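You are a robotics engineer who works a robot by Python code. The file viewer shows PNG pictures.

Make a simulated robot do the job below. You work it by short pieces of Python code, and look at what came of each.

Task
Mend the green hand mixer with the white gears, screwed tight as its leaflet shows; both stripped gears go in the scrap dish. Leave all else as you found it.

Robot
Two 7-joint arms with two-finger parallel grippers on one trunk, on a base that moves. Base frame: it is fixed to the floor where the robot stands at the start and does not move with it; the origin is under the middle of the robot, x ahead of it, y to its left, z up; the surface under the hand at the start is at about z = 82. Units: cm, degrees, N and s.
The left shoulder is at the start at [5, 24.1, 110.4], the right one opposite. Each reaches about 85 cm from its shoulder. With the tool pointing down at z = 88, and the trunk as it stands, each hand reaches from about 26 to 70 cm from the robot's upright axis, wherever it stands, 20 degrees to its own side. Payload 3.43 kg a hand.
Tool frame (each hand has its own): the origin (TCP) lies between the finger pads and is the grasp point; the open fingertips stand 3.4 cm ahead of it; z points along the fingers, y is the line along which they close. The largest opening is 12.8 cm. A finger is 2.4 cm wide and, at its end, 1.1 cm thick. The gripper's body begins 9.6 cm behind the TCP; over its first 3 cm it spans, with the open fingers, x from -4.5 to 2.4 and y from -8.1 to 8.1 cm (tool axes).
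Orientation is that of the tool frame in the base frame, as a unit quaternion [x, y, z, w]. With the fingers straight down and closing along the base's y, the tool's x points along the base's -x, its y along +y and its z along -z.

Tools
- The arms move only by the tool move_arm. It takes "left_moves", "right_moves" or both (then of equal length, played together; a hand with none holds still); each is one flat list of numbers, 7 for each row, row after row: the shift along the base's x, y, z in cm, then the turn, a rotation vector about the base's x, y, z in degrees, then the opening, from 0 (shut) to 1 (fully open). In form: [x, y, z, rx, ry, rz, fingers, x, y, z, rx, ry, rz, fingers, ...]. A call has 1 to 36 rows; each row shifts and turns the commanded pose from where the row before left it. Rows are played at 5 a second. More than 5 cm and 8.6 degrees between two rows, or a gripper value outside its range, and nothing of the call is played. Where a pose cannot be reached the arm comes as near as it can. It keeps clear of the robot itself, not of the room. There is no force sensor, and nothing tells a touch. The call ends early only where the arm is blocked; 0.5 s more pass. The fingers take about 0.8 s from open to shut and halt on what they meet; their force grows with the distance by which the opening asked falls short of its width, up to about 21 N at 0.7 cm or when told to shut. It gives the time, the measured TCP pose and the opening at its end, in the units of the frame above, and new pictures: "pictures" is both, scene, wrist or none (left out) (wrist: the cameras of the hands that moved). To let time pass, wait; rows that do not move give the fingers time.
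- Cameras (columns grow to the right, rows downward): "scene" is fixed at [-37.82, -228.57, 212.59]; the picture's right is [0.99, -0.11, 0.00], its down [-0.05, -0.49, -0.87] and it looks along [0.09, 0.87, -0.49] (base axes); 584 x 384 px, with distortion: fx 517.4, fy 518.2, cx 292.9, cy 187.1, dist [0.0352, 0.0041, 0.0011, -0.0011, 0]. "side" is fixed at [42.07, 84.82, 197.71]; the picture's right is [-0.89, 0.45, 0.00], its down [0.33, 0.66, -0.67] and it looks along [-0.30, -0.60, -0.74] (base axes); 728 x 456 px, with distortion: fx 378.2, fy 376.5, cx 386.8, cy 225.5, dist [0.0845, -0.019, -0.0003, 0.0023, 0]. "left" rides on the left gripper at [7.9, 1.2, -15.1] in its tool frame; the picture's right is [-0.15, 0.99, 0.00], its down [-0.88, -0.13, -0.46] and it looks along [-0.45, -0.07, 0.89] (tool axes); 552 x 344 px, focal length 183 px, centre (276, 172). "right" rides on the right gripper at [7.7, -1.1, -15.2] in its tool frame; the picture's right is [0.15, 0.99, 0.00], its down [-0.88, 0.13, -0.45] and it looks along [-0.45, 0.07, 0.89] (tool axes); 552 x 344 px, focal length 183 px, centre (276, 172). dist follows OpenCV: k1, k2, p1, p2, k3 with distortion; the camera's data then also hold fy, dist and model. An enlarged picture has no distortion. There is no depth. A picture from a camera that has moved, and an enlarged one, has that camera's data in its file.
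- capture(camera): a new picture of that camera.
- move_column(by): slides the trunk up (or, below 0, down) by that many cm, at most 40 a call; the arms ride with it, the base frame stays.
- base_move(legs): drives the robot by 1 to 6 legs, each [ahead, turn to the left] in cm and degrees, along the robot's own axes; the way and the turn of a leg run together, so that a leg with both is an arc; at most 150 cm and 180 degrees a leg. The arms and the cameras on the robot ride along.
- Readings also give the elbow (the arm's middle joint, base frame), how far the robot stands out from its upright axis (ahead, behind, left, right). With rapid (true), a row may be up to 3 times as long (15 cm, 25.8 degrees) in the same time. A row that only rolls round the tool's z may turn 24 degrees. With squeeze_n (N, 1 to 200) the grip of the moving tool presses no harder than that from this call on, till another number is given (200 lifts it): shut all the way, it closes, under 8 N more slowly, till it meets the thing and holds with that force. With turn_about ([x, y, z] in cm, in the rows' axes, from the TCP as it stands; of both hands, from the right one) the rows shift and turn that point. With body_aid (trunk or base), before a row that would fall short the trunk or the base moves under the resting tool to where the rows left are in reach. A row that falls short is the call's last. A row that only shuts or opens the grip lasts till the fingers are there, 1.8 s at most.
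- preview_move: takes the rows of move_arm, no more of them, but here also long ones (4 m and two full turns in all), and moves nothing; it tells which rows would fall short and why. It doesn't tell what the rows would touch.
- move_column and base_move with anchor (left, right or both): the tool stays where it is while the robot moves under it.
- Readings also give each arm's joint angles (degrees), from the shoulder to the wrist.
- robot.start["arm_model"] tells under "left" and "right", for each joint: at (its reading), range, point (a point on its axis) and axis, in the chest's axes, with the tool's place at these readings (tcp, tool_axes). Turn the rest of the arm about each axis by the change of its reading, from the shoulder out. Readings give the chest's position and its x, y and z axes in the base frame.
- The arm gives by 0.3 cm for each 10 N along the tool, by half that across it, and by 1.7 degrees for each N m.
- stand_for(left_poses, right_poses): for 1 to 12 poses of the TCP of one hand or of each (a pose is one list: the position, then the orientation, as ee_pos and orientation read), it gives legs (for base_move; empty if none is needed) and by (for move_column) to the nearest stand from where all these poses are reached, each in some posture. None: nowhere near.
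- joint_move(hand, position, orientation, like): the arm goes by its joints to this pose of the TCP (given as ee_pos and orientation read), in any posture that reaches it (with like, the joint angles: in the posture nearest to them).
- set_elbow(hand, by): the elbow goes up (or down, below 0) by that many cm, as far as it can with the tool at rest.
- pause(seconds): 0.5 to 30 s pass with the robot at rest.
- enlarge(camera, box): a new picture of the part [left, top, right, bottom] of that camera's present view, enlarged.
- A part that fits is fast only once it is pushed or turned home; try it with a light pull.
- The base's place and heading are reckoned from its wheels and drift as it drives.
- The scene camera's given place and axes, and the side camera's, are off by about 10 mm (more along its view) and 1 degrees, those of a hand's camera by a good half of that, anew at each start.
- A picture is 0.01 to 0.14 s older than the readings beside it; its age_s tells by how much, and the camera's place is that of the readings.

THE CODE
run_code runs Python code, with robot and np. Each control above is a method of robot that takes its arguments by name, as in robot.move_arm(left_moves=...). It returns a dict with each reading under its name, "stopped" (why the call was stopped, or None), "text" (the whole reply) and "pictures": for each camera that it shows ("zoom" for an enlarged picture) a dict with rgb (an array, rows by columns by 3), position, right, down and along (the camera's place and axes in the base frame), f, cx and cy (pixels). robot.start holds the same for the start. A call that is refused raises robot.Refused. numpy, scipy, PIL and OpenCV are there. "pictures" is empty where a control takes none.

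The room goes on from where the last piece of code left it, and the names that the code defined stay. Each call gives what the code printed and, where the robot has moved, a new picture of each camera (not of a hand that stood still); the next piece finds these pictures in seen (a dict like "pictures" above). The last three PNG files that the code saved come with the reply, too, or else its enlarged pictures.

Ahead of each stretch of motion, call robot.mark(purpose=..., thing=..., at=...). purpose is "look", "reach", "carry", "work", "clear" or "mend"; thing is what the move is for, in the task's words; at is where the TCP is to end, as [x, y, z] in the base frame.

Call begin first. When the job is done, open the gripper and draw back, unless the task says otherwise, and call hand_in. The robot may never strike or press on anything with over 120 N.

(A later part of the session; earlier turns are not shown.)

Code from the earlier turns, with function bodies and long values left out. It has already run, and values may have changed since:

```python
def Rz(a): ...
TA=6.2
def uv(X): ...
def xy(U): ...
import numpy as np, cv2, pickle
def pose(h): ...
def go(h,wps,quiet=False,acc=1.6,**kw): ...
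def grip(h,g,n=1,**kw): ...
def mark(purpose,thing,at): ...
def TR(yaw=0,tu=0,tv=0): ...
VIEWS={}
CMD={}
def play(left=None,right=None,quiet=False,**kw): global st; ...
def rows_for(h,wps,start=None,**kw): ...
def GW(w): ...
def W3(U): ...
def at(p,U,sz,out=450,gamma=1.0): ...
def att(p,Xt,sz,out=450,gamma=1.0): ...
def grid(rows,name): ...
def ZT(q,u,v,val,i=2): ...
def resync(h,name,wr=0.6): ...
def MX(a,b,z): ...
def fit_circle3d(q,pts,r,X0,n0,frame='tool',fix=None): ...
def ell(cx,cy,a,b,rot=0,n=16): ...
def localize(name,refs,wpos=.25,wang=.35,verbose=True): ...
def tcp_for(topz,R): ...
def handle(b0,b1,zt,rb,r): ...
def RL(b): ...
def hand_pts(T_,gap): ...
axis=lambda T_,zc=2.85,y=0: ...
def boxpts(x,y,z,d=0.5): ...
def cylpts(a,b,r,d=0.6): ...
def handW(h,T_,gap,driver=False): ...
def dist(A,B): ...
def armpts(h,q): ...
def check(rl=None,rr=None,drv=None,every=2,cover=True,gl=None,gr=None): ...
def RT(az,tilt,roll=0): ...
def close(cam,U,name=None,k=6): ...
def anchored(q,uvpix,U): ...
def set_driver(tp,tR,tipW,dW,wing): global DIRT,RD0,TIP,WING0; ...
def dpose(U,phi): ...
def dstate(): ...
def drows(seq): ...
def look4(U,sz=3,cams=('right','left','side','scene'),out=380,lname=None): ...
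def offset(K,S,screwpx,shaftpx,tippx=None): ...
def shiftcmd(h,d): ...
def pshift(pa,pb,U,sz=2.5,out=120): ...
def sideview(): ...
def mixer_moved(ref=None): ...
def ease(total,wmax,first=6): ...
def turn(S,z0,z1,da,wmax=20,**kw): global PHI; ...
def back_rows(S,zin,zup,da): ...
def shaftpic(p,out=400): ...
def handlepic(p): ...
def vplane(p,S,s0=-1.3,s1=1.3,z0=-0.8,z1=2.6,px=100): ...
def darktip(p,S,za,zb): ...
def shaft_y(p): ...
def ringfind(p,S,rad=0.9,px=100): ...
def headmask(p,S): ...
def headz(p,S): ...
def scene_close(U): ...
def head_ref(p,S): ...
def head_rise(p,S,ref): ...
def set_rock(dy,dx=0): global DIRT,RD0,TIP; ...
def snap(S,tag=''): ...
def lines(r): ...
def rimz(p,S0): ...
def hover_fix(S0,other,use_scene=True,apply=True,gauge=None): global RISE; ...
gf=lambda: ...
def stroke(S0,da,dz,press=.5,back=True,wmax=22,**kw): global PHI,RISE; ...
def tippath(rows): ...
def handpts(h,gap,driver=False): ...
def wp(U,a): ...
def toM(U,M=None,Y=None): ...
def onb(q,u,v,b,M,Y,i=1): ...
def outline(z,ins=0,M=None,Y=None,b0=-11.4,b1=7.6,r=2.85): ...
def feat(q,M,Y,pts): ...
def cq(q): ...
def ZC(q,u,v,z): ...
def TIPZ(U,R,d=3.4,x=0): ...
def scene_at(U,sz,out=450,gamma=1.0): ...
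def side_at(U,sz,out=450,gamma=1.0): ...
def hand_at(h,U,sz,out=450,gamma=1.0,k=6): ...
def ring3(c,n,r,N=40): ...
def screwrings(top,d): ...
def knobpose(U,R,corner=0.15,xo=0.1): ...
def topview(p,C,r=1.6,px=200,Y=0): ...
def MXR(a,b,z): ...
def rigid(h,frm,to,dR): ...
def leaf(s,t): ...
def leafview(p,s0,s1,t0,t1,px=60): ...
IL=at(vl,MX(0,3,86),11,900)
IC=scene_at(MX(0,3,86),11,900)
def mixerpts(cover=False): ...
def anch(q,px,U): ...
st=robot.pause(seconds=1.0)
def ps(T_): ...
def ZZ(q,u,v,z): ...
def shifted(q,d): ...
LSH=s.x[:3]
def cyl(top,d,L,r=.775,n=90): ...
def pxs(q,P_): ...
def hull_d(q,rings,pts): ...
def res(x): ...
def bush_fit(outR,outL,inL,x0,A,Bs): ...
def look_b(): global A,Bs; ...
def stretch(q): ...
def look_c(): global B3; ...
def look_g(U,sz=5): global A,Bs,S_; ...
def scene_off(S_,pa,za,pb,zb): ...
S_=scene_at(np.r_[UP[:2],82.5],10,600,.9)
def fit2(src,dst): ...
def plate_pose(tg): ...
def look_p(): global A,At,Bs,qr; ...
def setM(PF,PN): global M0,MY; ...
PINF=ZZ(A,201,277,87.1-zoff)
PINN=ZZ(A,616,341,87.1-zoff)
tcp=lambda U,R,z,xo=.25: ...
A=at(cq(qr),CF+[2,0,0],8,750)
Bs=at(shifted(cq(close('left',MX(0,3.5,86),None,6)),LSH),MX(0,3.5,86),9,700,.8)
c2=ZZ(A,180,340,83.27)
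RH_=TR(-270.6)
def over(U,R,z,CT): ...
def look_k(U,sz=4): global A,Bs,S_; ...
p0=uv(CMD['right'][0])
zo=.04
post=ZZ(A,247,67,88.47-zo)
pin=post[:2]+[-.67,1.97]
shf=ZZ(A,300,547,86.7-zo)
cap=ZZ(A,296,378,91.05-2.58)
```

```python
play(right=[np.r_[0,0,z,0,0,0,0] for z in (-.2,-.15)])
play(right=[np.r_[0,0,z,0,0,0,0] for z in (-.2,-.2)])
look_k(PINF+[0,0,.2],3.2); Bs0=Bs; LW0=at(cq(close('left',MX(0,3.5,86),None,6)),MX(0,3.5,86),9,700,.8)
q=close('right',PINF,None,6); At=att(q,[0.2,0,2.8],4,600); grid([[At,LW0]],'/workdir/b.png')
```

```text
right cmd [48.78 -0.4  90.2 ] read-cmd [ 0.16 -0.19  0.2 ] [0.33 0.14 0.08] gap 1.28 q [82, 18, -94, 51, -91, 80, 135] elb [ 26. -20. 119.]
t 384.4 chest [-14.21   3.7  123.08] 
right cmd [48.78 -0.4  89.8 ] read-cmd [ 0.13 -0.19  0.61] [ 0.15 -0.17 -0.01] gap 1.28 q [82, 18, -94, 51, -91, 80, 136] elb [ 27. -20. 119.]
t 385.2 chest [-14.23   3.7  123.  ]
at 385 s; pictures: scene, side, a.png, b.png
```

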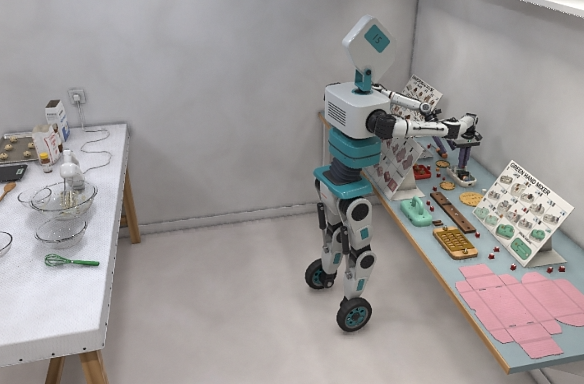

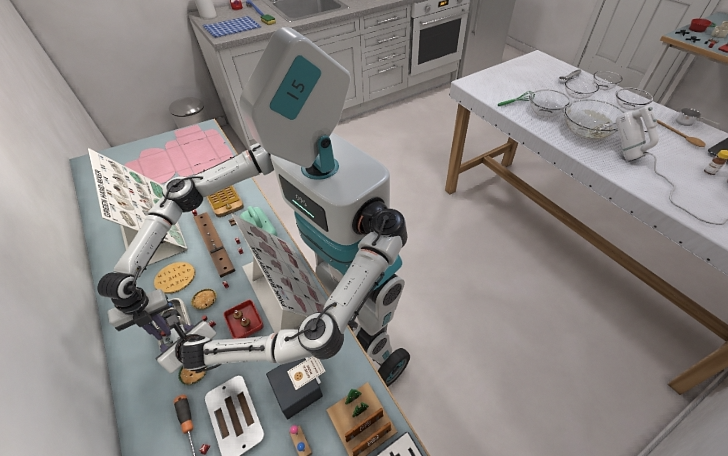

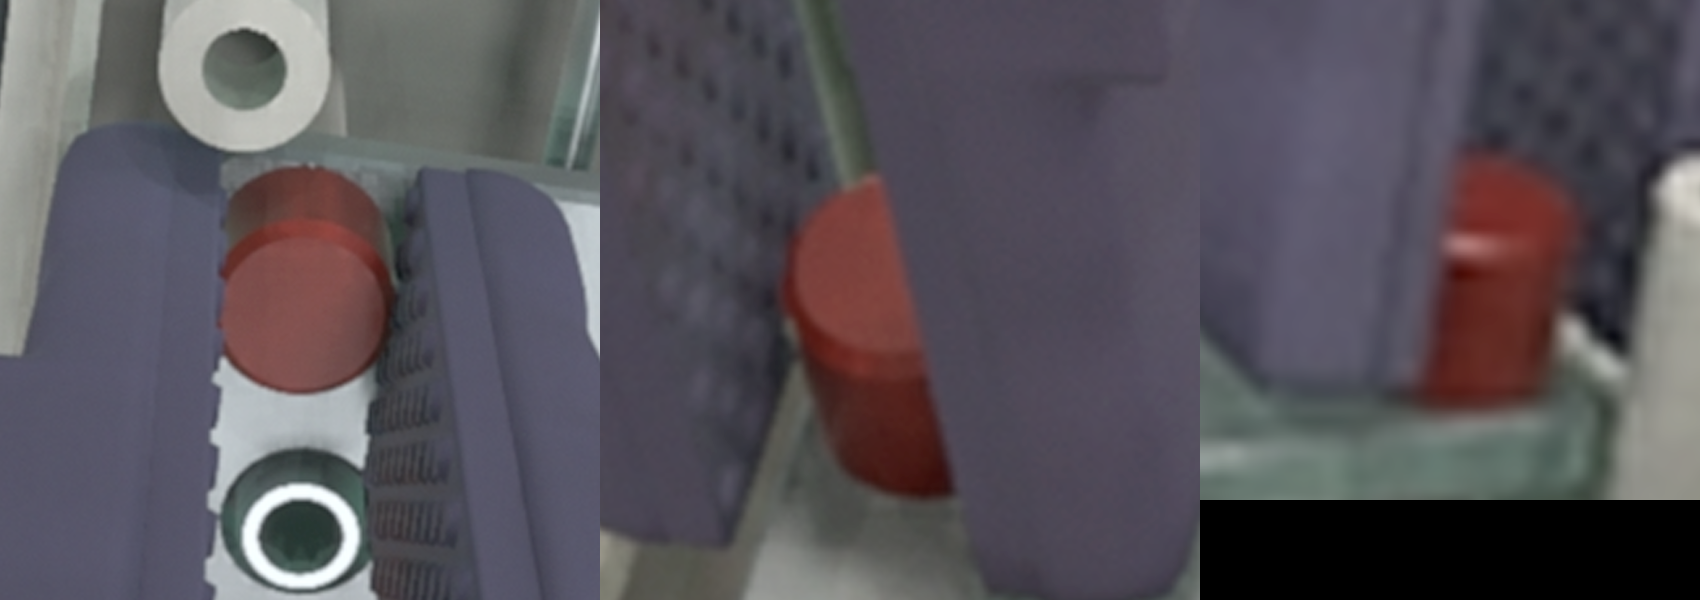

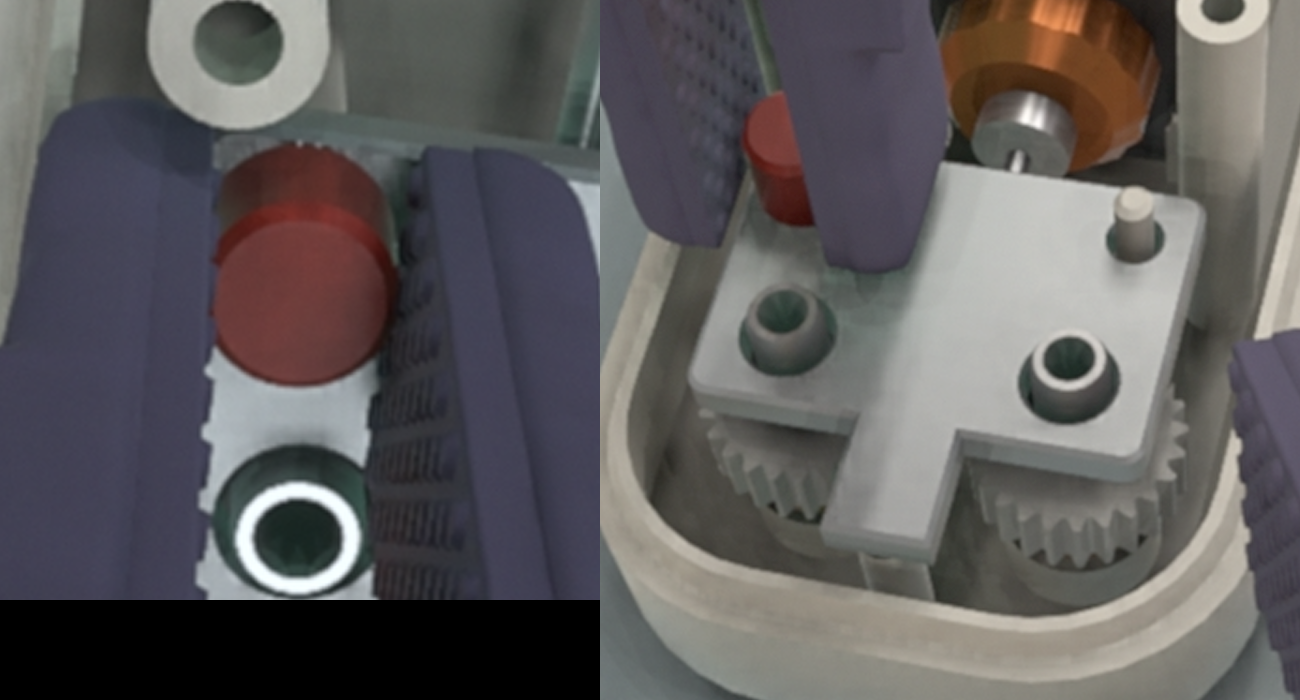

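```python
print([(k,v.get('cam'),v.get('t')) for k,v in VIEWS.items() if v.get('t',0)>215])
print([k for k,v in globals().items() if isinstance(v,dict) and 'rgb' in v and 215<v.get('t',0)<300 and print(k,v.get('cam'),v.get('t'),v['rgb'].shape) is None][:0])
```

```text
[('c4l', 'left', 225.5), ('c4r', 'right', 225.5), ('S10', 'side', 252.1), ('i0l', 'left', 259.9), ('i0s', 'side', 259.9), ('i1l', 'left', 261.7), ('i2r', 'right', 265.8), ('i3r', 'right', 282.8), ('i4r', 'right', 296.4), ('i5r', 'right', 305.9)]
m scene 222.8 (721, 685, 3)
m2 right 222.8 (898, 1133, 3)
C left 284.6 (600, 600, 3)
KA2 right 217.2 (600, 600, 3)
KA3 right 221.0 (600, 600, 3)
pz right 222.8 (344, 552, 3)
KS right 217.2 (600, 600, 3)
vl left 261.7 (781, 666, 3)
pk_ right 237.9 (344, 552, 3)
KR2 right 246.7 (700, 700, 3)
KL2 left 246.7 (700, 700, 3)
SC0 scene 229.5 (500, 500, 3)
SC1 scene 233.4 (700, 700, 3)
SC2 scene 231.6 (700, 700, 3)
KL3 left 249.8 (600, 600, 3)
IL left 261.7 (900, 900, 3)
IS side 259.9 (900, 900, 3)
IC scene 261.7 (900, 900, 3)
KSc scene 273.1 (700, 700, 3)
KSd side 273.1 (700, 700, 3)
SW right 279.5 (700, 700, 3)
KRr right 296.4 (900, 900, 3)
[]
at 385 s; pictures: none, as the robot has not moved
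```

```python
now=scene_at(MX(0,2,87),9,900,.9)
grid([[IC,now]],'/workdir/a.png')
v=VIEWS['i3r']; print(uv(v['cmd'][0]), uv(v['tool'][0]))
grid([[IL,at(cq(v),np.array([46.4,-.6,87.5]),9,900)]],'/workdir/b.png')
```

```text
[44.12 -0.61 91.9 ] [44.16 -0.5  91.86]
at 385 s; pictures: a.png, b.png
```

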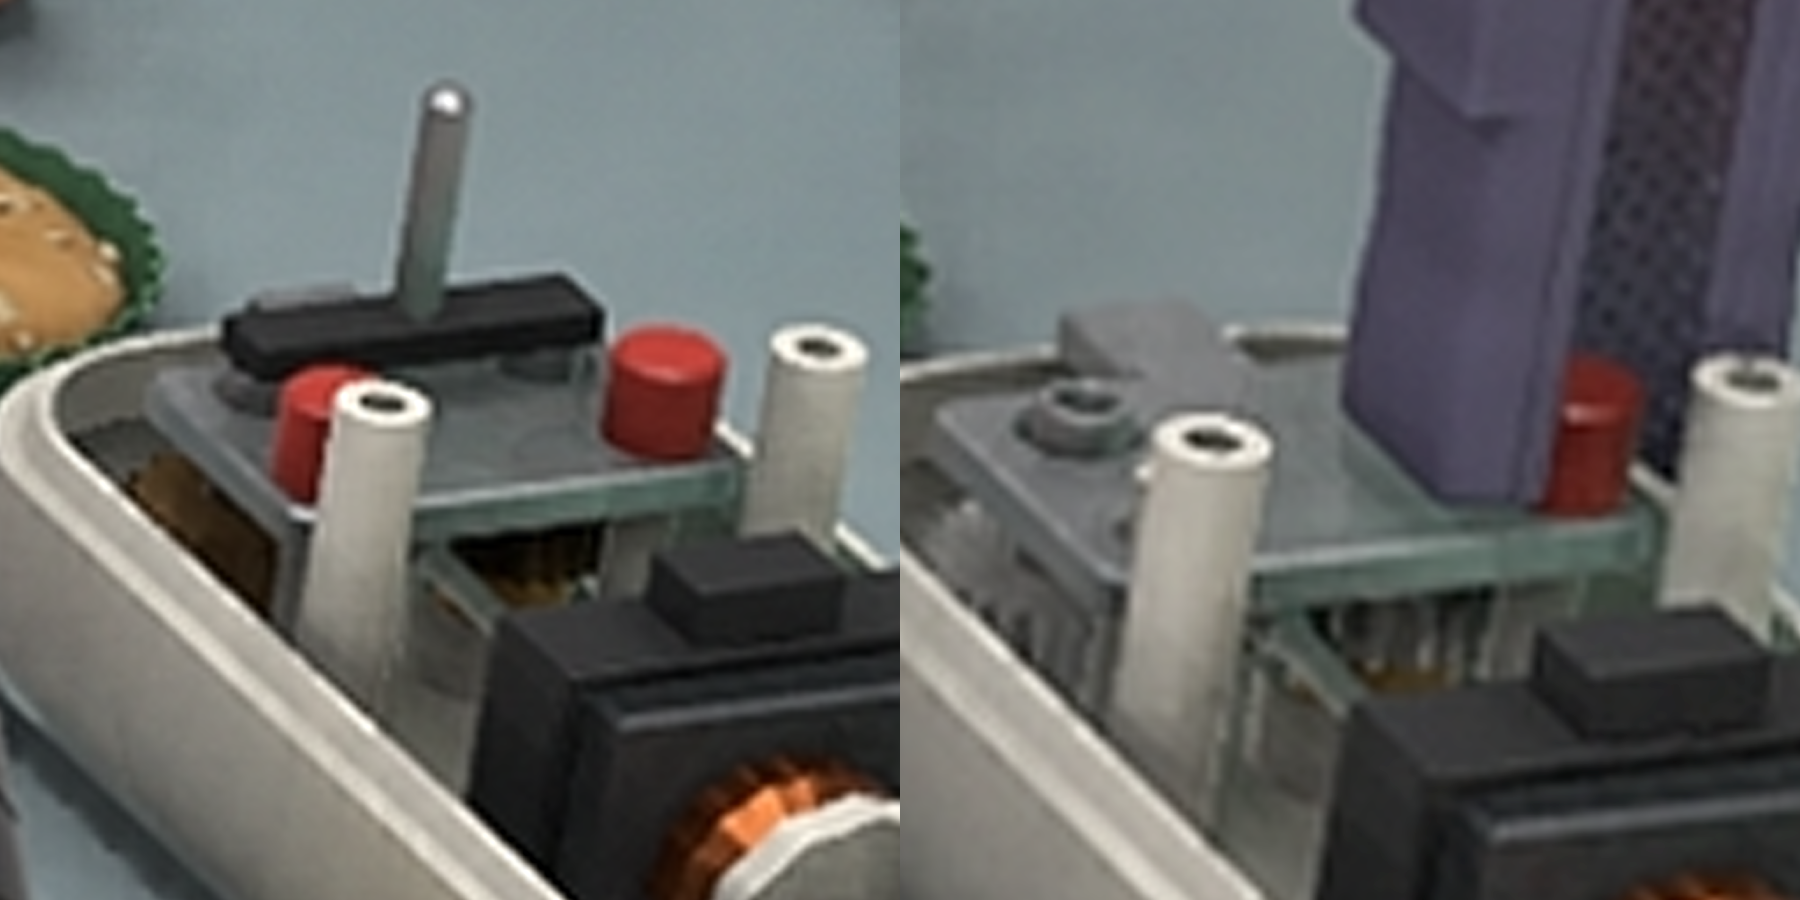

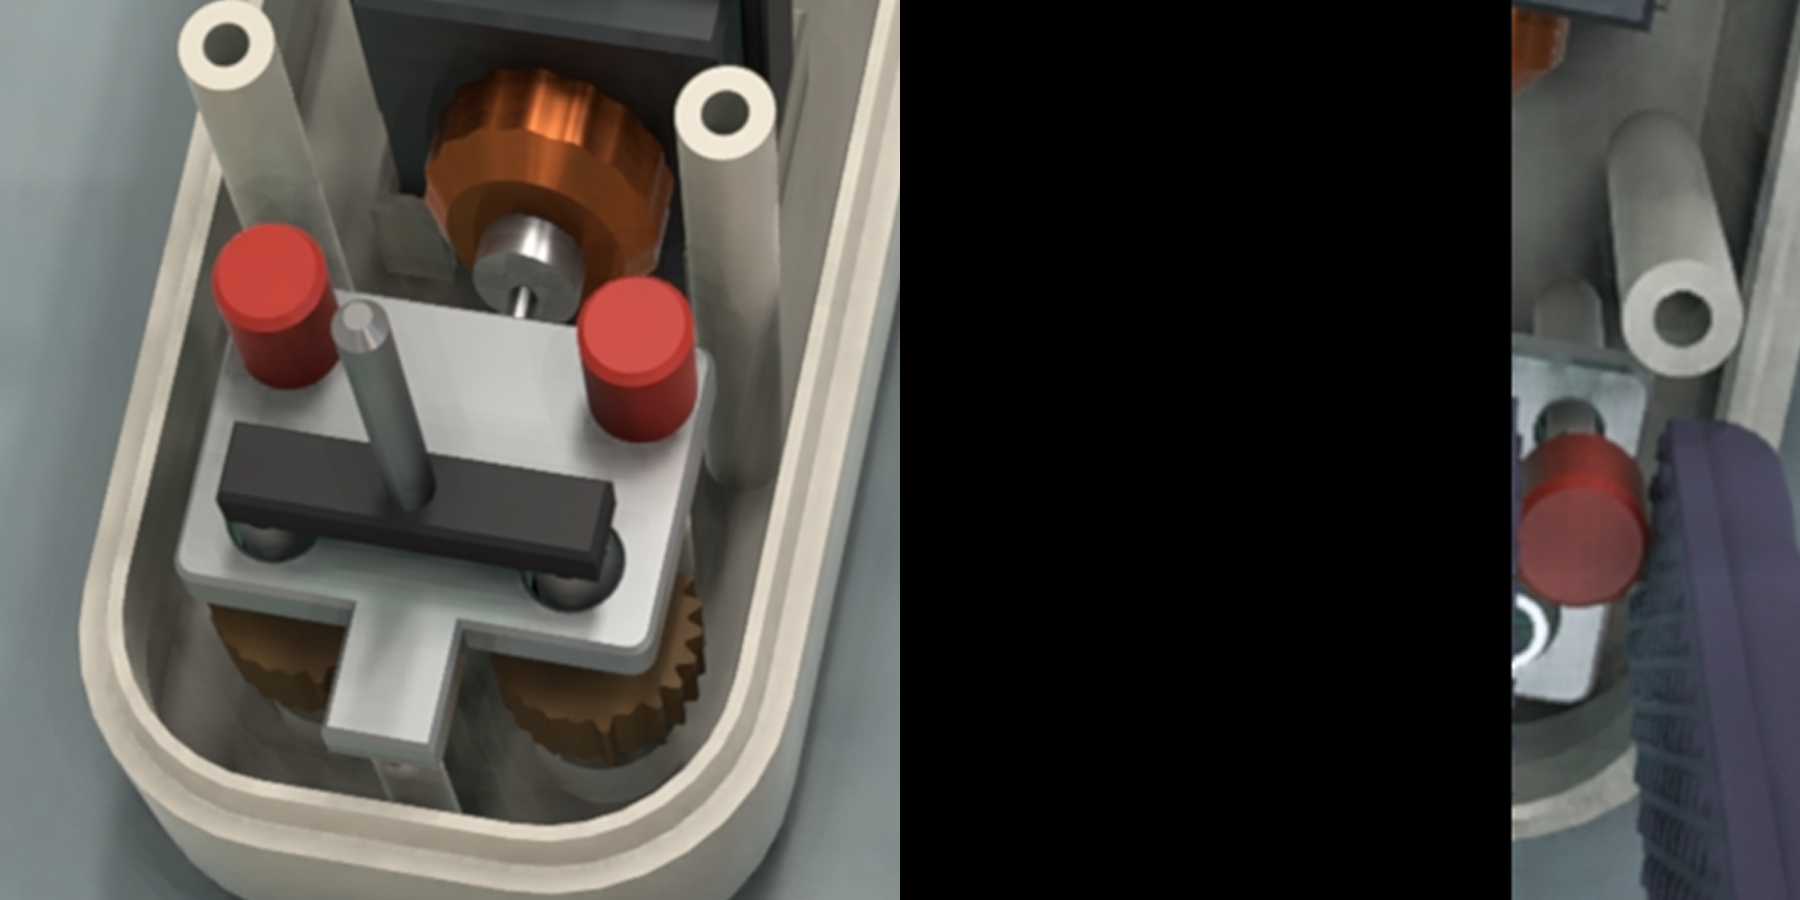

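```python
mark('work','try the first red cap with a light pull',xy([48.83,-.45,90.7]))
play(right=[np.r_[Rz(TA)@np.array(x),0,0,0,0] for x in ([.03,-.04,.45],[0,0,.3],[0,0,.17])])
LW1=at(cq(close('left',MX(0,3.5,86),None,6)),MX(0,3.5,86),9,700,.8); S1=scene_at(MX(0,2,87),9,700,.9)
grid([[LW0,LW1,S1]],'/workdir/a.png')
```

```text
right cmd [48.81 -0.44 90.72] read-cmd [ 0.12 -0.15 -0.31] [ 0.09  0.08 -0.01] gap 1.28 q [83, 18, -94, 51, -91, 80, 136] elb [ 27. -20. 119.]
t 386.0 chest [-14.19   3.65 122.95]
at 386 s; pictures: scene, side
```

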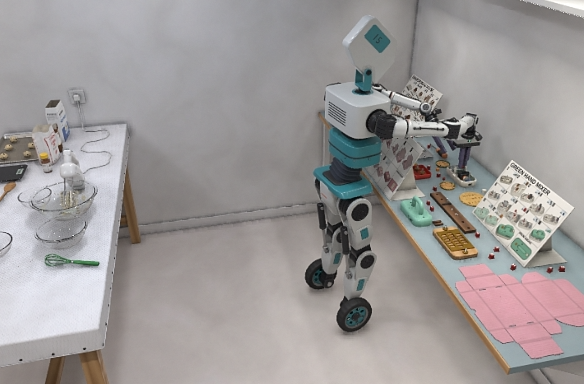

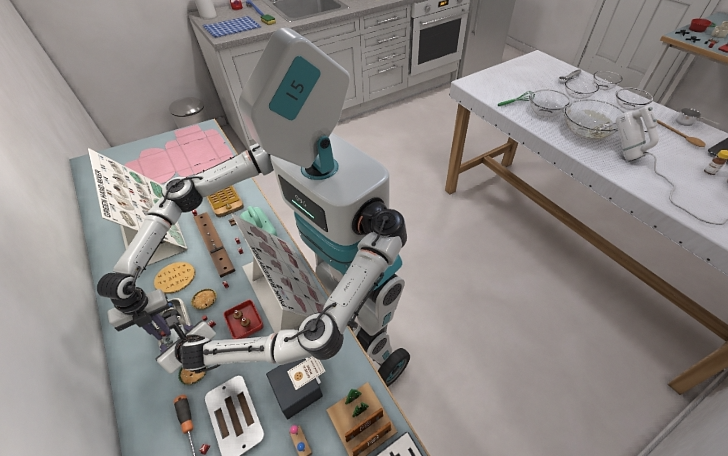

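View /workdir/a.png

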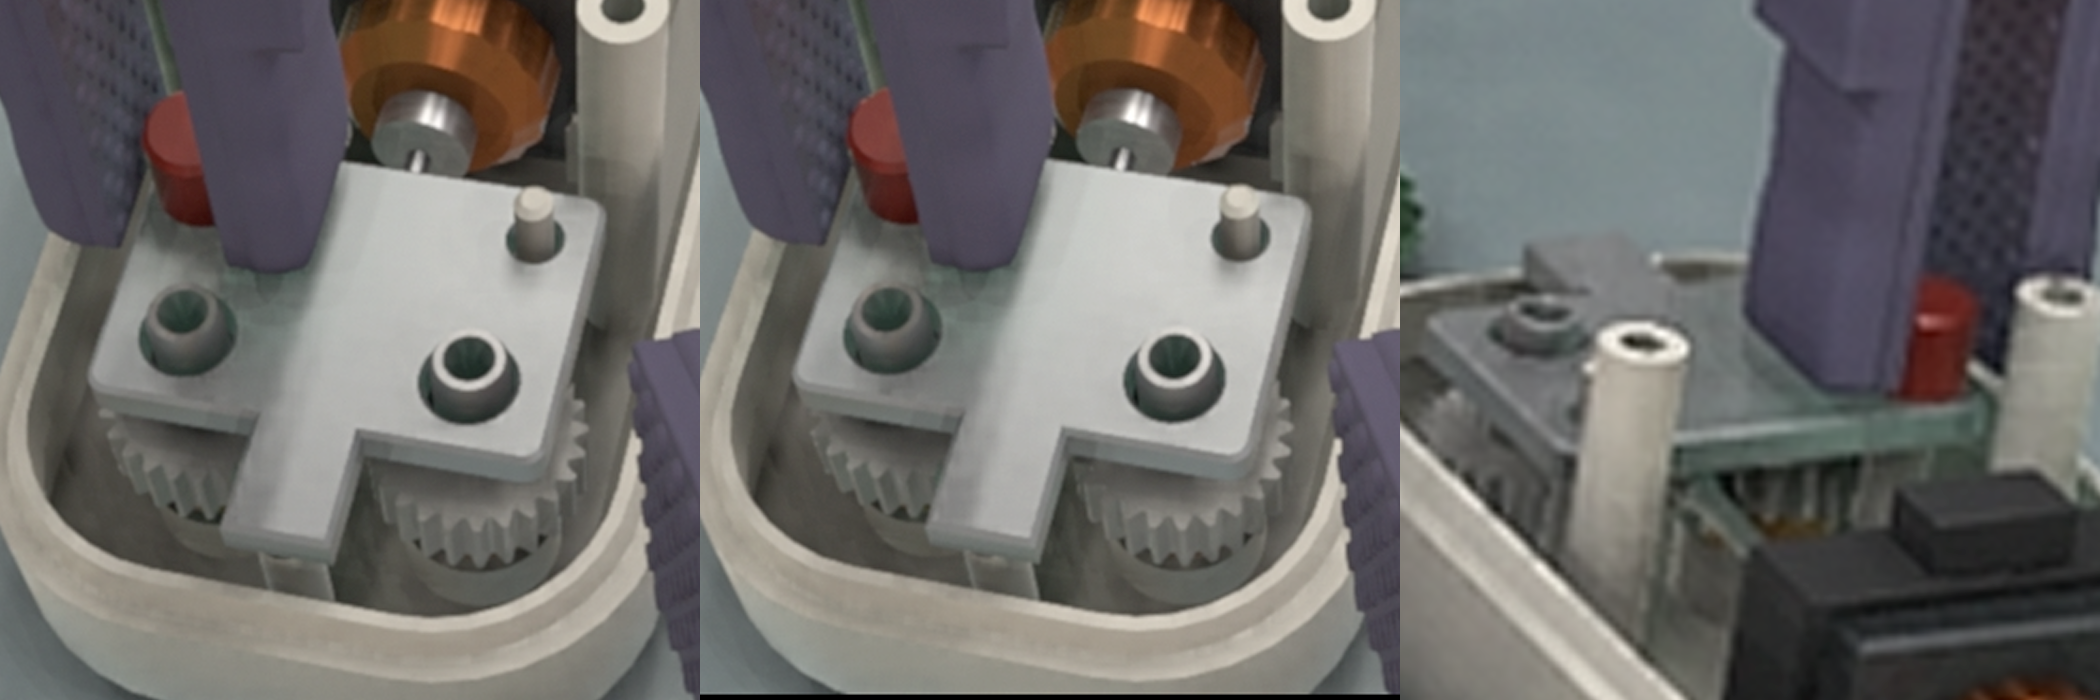

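```python
play(right=[np.r_[0,0,.13,0,0,0,0]]*2)
LW1=at(cq(close('left',MX(0,3.5,86),None,6)),MX(0,3.5,86),9,600,.8); S2=scene_at(MX(0,2,87),9,700,.9)
grid([[LW1,S1,S2]],'/workdir/a.png')
```

```text
right cmd [48.81 -0.44 90.98] read-cmd [ 0.07 -0.09 -0.15] [ 0.32 -0.02 -0.01] gap 1.28 q [83, 19, -94, 51, -91, 81, 136] elb [ 26. -20. 119.]
t 386.8 chest [-14.17   3.65 122.97]
at 387 s; pictures: scene, right, side, a.png
```

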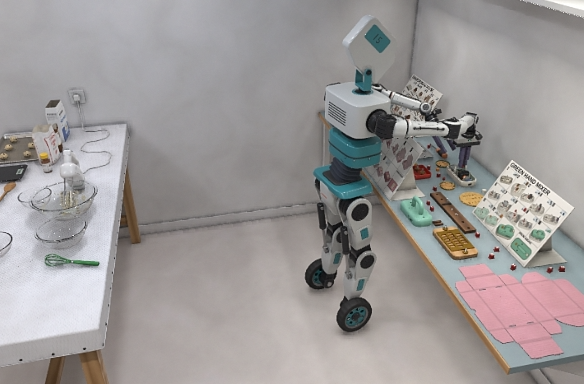

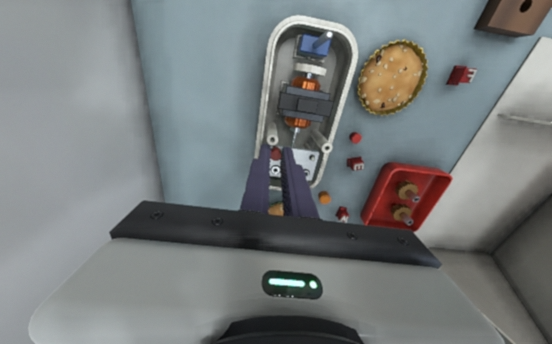

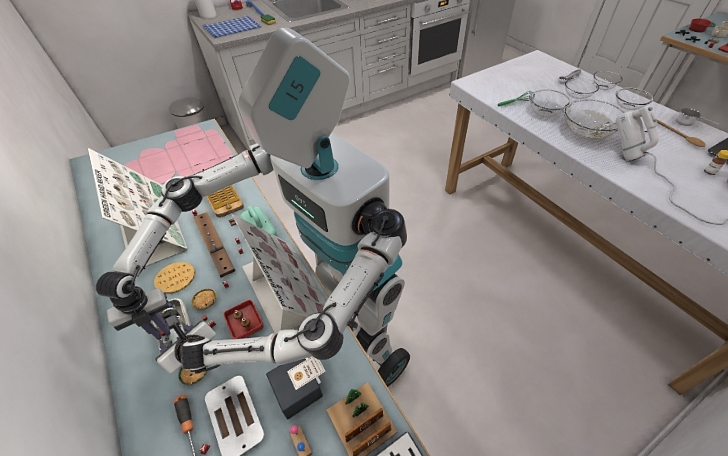

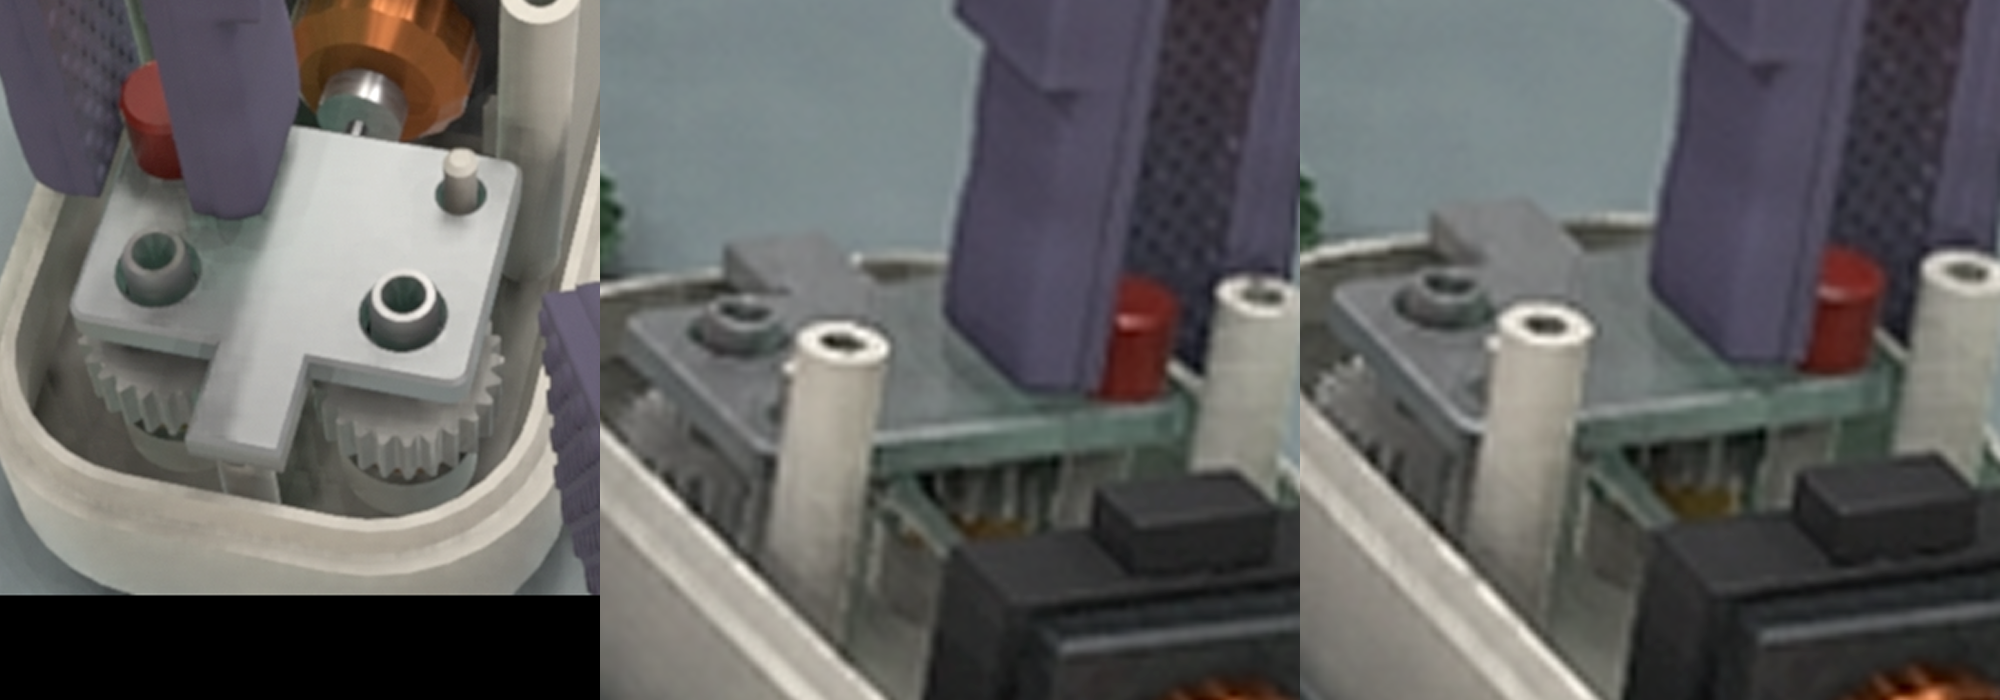

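```python
play(right=[np.r_[0,0,z,0,0,0,0] for z in (-.3,-.3,-.2)],quiet=True)
mark('clear','first red cap',xy([48.8,-.44,93]))
play(right=[np.r_[0,0,.25,0,0,0,0],np.r_[0,0,0,0,0,0,GW(2.2)]],quiet=True)
p0=uv(CMD['right'][0]); RCAP2=TR(-262)
wps=[dict(p=xy(p0+[0,0,2.9]),v=1.5,b=.8),dict(p=xy([42,-1.0,93.9]),R=TR(-266),b=2),dict(p=tcp(c2+[.1,0,0],RCAP2,92.6),R=RCAP2,b=1.5),dict(p=tcp(c2,RCAP2,87.8),v=1.8)]
rr=rows_for('right',wps); check(None,rr,every=1,cover=False)
mark('reach','second red cap',tcp(c2,RCAP2,85.8))
play(right=rr)
qr=close('right',c2,None,6); A=at(cq(qr),c2,6,600)
Bs=at(shifted(cq(close('left',MX(0,3.5,86),None,6)),LSH),MX(0,3,86),9,700,.8)
grid([[A,Bs]],'/workdir/a.png')
```

```text
0 L [44.  9. 96.] R [49. -0. 91.] L-R 5.8 leaflets 9.2 7.6 mixer 7.3 0.7 q7 123 136
1 L [44.  9. 96.] R [49. -0. 93.] L-R 5.8 leaflets 9.2 8.1 mixer 7.3 1.0 q7 123 137
2 L [44.  9. 96.] R [47. -1. 93.] L-R 5.0 leaflets 9.2 8.7 mixer 7.3 1.6 q7 123 140
3 L [44.  9. 96.] R [44. -1. 94.] L-R 4.6 leaflets 9.2 9.7 mixer 7.3 1.9 q7 123 145
4 L [44.  9. 96.] R [40. -2. 93.] L-R 5.0 leaflets 9.2 10.6 mixer 7.3 1.5 q7 123 149
5 L [44.  9. 96.] R [38. -2. 92.] L-R 5.5 leaflets 9.2 10.8 mixer 7.3 2.6 q7 123 150
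6 L [44.  9. 96.] R [38. -2. 90.] L-R 5.5 leaflets 9.2 10.4 mixer 7.3 2.4 q7 123 150
7 L [44.  9. 96.] R [38. -2. 89.] L-R 4.9 leaflets 9.2 9.9 mixer 7.3 1.8 q7 123 150
8 L [44.  9. 96.] R [38. -2. 88.] L-R 4.4 leaflets 9.2 9.6 mixer 7.3 1.8 q7 123 150
right cmd [37.9  -2.27 87.8 ] read-cmd [-0.05  0.02 -0.11] [-0.16  0.16  0.02] gap 2.17 q [82, 34, -99, 88, -97, 76, 150] elb [ 25. -28. 119.]
t 390.6 chest [-14.21   3.8  123.01]
at 391 s; pictures: scene, right, side, a.png
```

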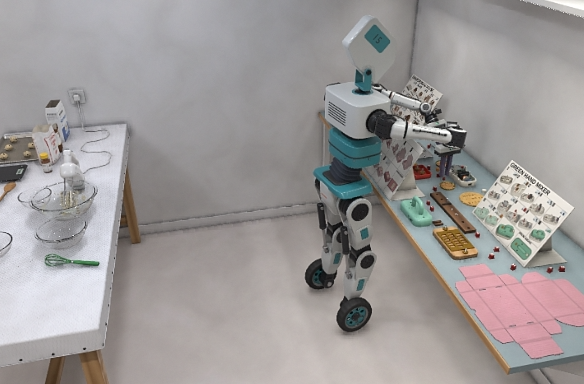

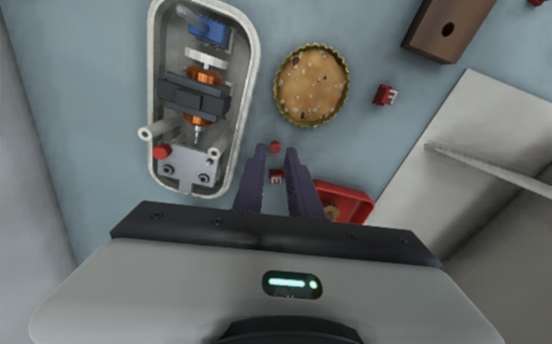

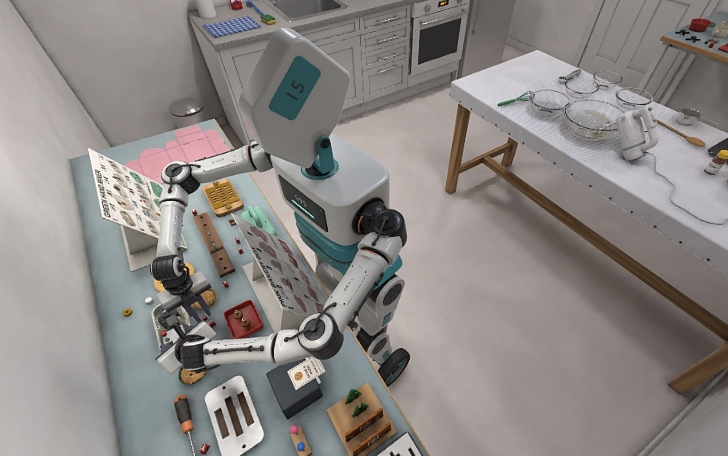

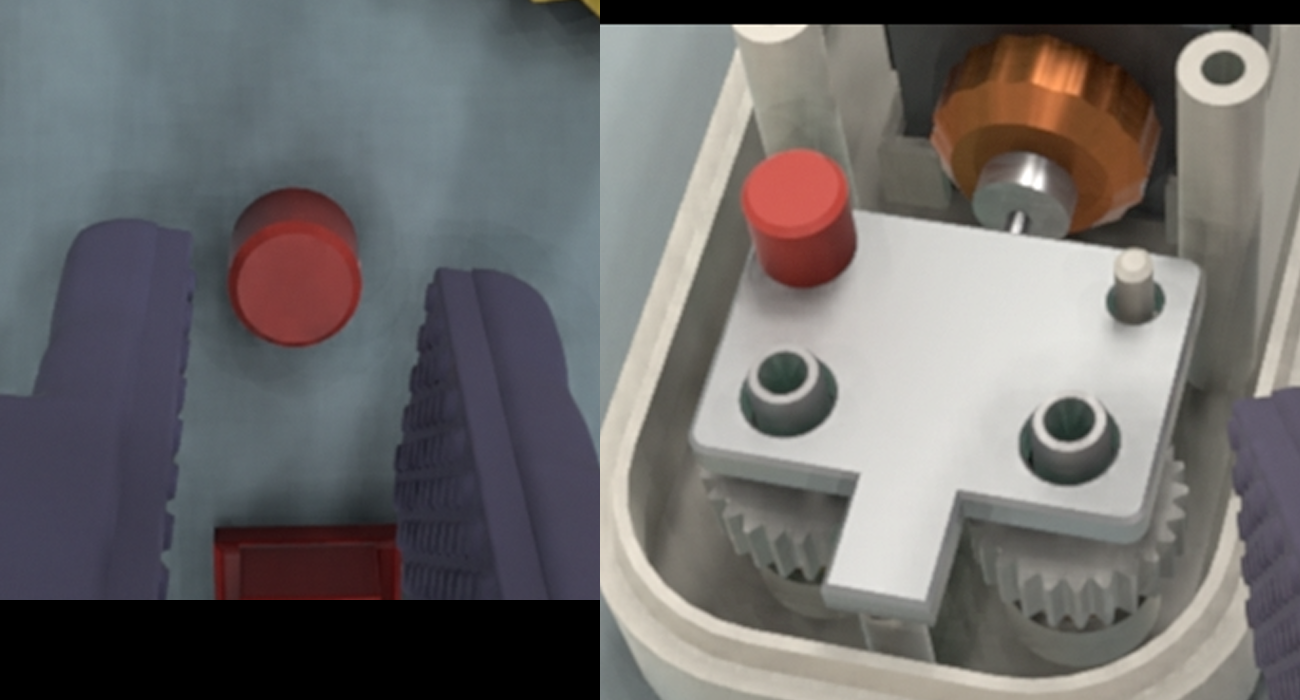

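```python
c2=ZZ(A,295,286,83.29); print(c2)
go('right',[dict(p=tcp(c2,RCAP2,85.8),v=1.0)])
grip('right',0,quiet=True); print(st['right_finger_gap']); zr=pose('right')[0][2]
assert 1.15<st['right_finger_gap']<1.4
qr=close('right',c2,None,6); At=att(qr,[0.2,0,2.8],4,600)
CT2=np.array([.27,0,zr-83.19])
p0=uv(CMD['right'][0])
wps=[dict(p=xy(p0+[0,0,6.0]),v=2.8,b=1.5),dict(p=xy([41,-.6,93.7]),R=RH_,b=1.2,v=2.8),dict(p=over(PINN,RH_,93.4,CT2),b=.7,v=2.2),dict(p=over(PINN,RH_,91.7,CT2),v=.9)]
rr=rows_for('right',wps); check(None,rr,every=1,cover=False,gr=1.3)
mark('carry','second red cap onto the near pin',over(PINN,RH_,90.2,CT2))
play(right=rr)
look_k(PINN+[0,0,.5],4.4); grid([[At]],'/workdir/b.png')
```

```text
[38.02 -2.65 83.29]
right cmd [37.99 -2.4  85.8 ] read-cmd [ 0.   -0.04 -0.04] [-0.08  0.24  0.02] gap 2.17 q [80, 33, -100, 86, -98, 74, 149] elb [ 25. -28. 118.]
t 391.6 chest [-14.21   3.8  123.01] 
1.28
0 L [44.  9. 96.] R [38. -2. 87.] L-R 3.9 leaflets 9.1 9.5 mixer 7.3 1.9 q7 123 149
1 L [44.  9. 96.] R [38. -2. 89.] L-R 5.3 leaflets 9.1 10.3 mixer 7.3 2.2 q7 123 150
2 L [44.  9. 96.] R [38. -2. 92.] L-R 5.5 leaflets 9.1 10.8 mixer 7.3 2.8 q7 123 151
3 L [44.  9. 96.] R [40. -1. 93.] L-R 4.6 leaflets 9.1 10.5 mixer 7.3 1.7 q7 123 153
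4 L [44.  9. 96.] R [42. -1. 94.] L-R 4.1 leaflets 9.1 10.0 mixer 7.3 1.6 q7 123 151
5 L [44.  9. 96.] R [44. -0. 93.] L-R 4.0 leaflets 9.1 9.4 mixer 7.3 1.4 q7 123 148
6 L [44.  9. 96.] R [44. -0. 92.] L-R 4.1 leaflets 9.1 9.1 mixer 7.3 0.7 q7 123 147
7 L [44.  9. 96.] R [44. -0. 92.] L-R 4.1 leaflets 9.1 8.8 mixer 7.3 0.5 q7 123 147
right cmd [44.45 -0.4  91.7 ] read-cmd [ 0.11  0.1  -0.05] [-0.01 -0.16  0.15] gap 1.28 q [84, 25, -95, 69, -92, 81, 147] elb [ 26. -24. 120.]
t 394.4 chest [-14.2    3.8  123.01]
at 394 s; pictures: scene, right, side, a.png, b.png
```

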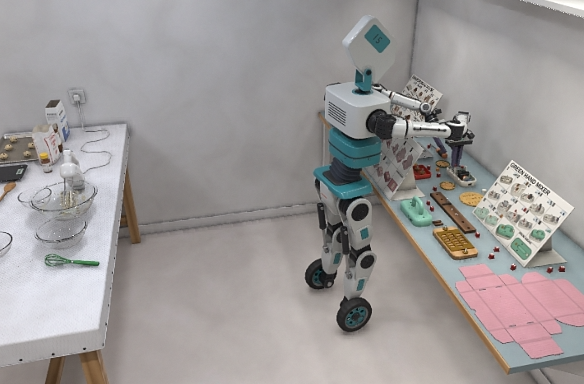

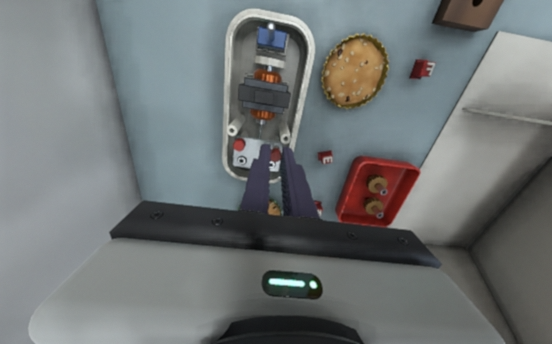

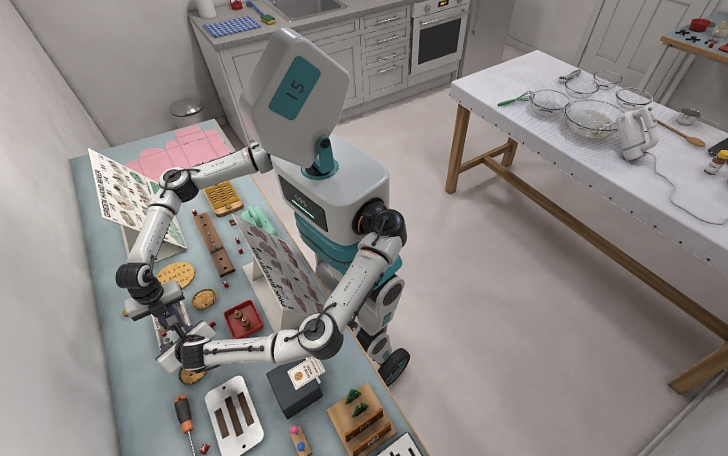

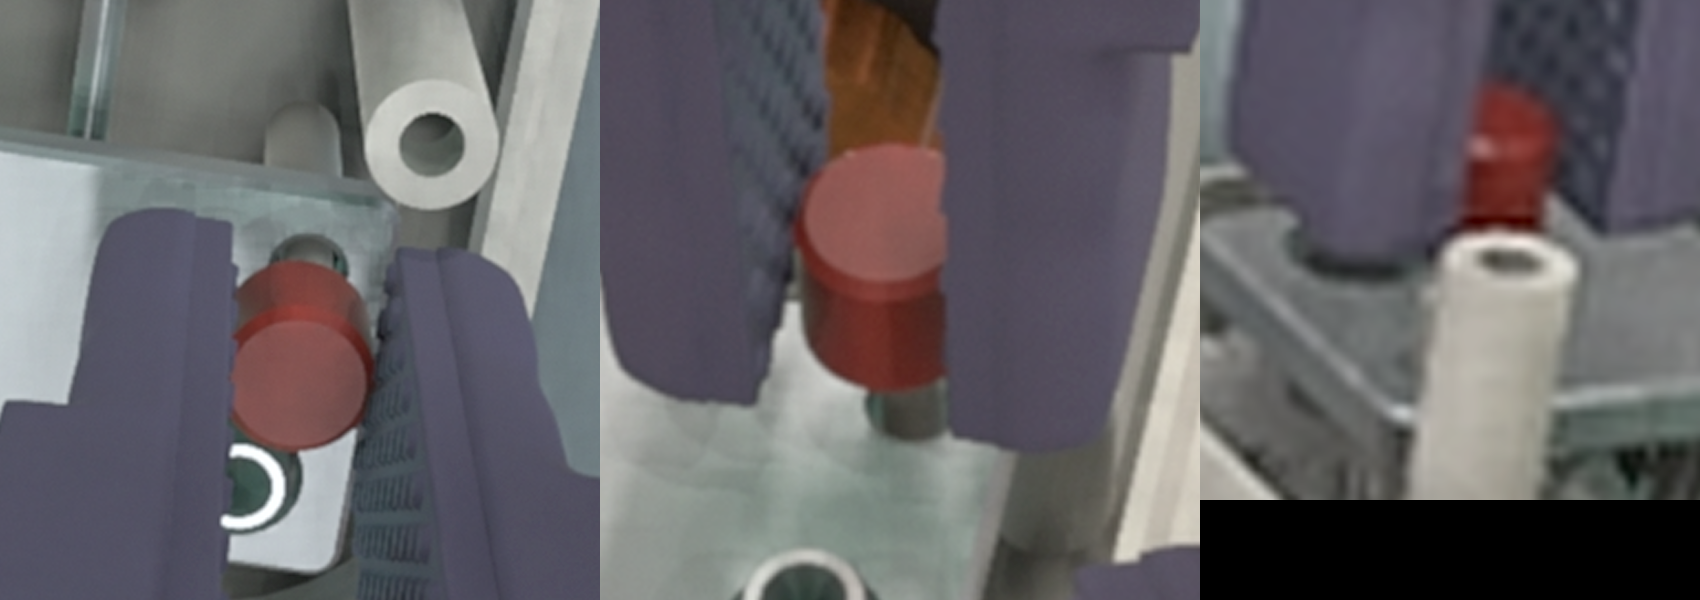

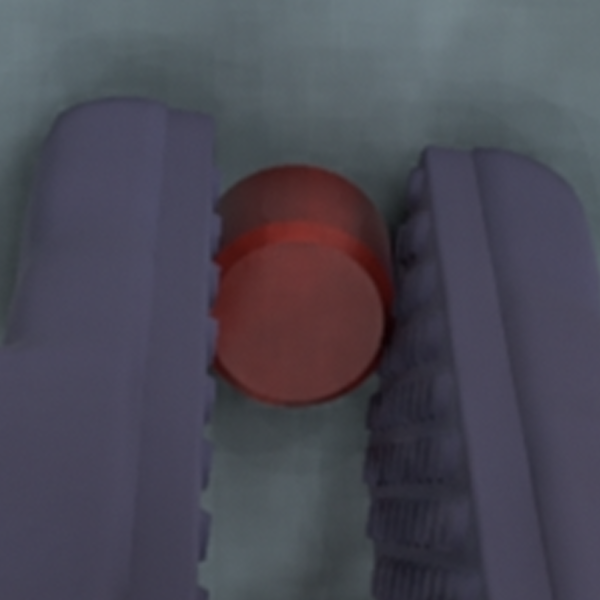

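```python
zo=-.05
post=ZZ(A,432,144,88.47-zo); pin=post[:2]+[.75,1.97]; cap=ZZ(A,299,385,91.7-2.57)
print(post,'pin',pin,'cap',cap,'d',pin-cap[:2],'pin foot',ZZ(A,311,240,86.35-zo)[:2]+[0,.24],'hole',ZZ(A,309,234,86.35-zo)[:2]+[0,.37])
print('left cap',ZZ(Bs,290,212,91.65-2.57),'pin foot',ZZ(Bs,315,410,86.35))
d=pin-cap[:2]; p0=uv(CMD['right'][0])
go('right',[dict(p=xy(p0+[d[0],d[1],-.55]),v=.35)])
look_k(PINN+[0,0,.5],3.6)
```

```text
[43.63 -2.57 88.52] pin [44.38 -0.6 ] cap [44.46 -0.53 89.13] d [-0.08 -0.07] pin foot [44.36 -0.62] hole [44.39 -0.55]
left cap [44.39 -0.24 89.08] pin foot [44.34 -0.52 86.35]
right cmd [44.38 -0.46 91.15] read-cmd [ 0.08 -0.01 -0.08] [-0.01 -0.16  0.15] gap 1.28 q [84, 25, -95, 69, -93, 81, 147] elb [ 26. -24. 120.]
t 395.1 chest [-14.21   3.8  123.01]
at 395 s; pictures: scene, right, side, a.png
```

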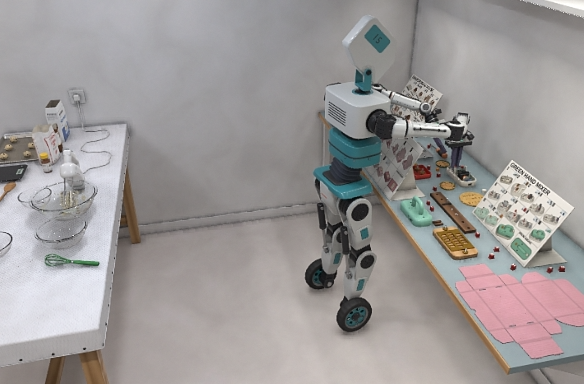

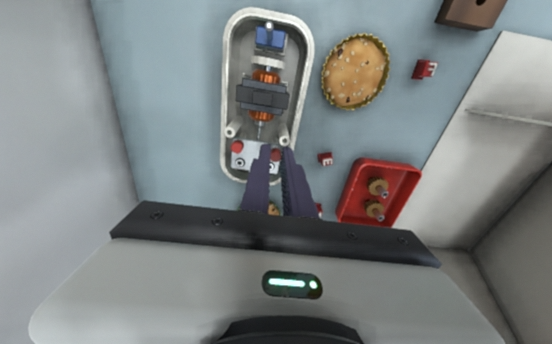

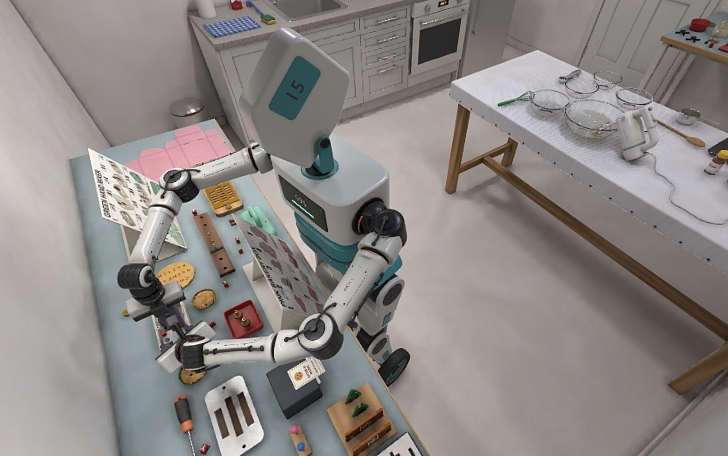

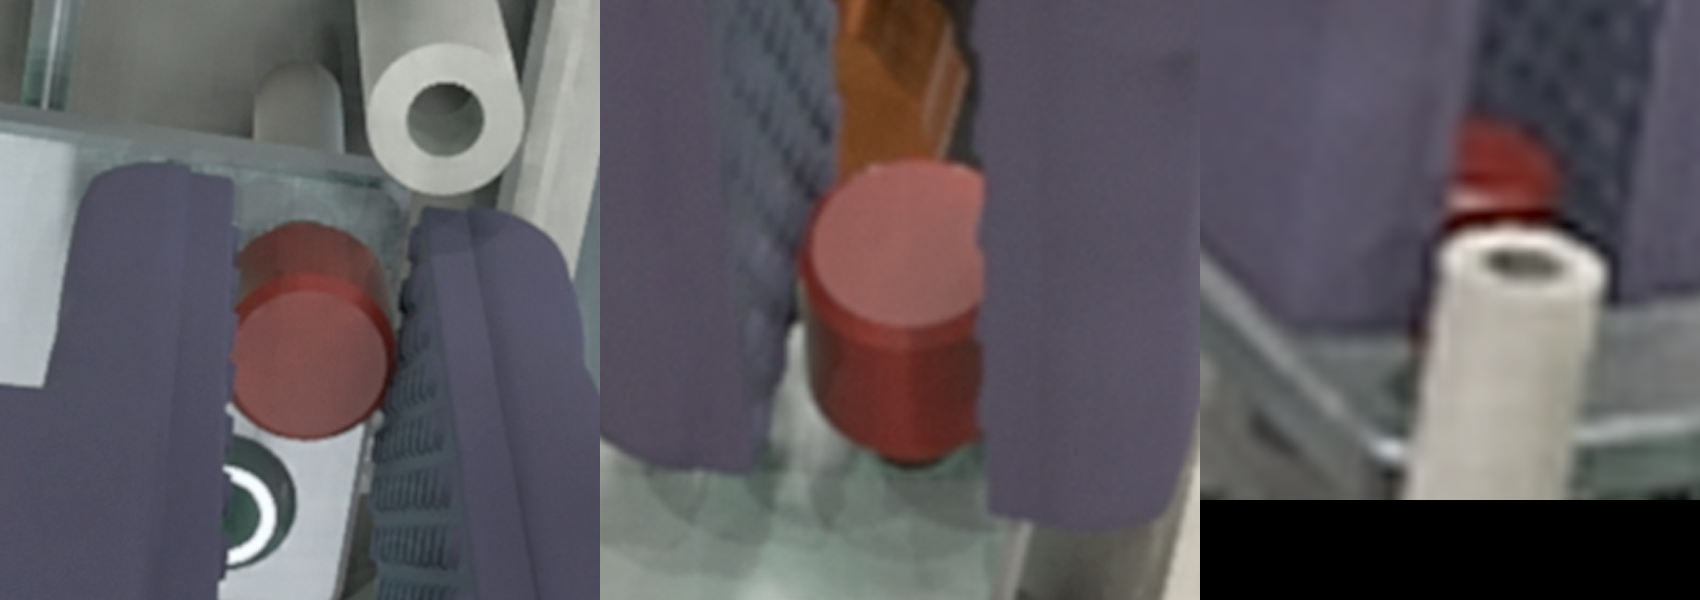

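```python
zo=-.08
post=ZZ(A,446,119,88.47-zo); pin=post[:2]+[.75,1.97]; cap=ZZ(A,309,362,91.15-2.57); d=pin-cap[:2]
print(post,'pin',pin,'cap',cap,'d',d)
assert np.abs(d).max()<.15
mark('work','push the second red cap home',xy([44.38,-.46,89.9]))
play(right=[np.r_[Rz(TA)@np.array(x),0,0,0,0] for x in ([d[0]*.7,d[1]*.7,-.08],[0,0,-.22],[0,0,-.3])])
look_k(PINN+[0,0,.3],3.6)
```

```text
[43.69 -2.57 88.55] pin [44.44 -0.6 ] cap [44.39 -0.62 88.58] d [0.06 0.02]
right cmd [44.42 -0.45 90.55] read-cmd [ 0.07 -0.11  0.02] [-0.01 -0.16  0.15] gap 1.28 q [83, 25, -95, 68, -93, 80, 146] elb [ 26. -24. 120.]
t 396.0 chest [-14.2    3.8  123.01]
at 396 s; pictures: scene, right, side, a.png
```

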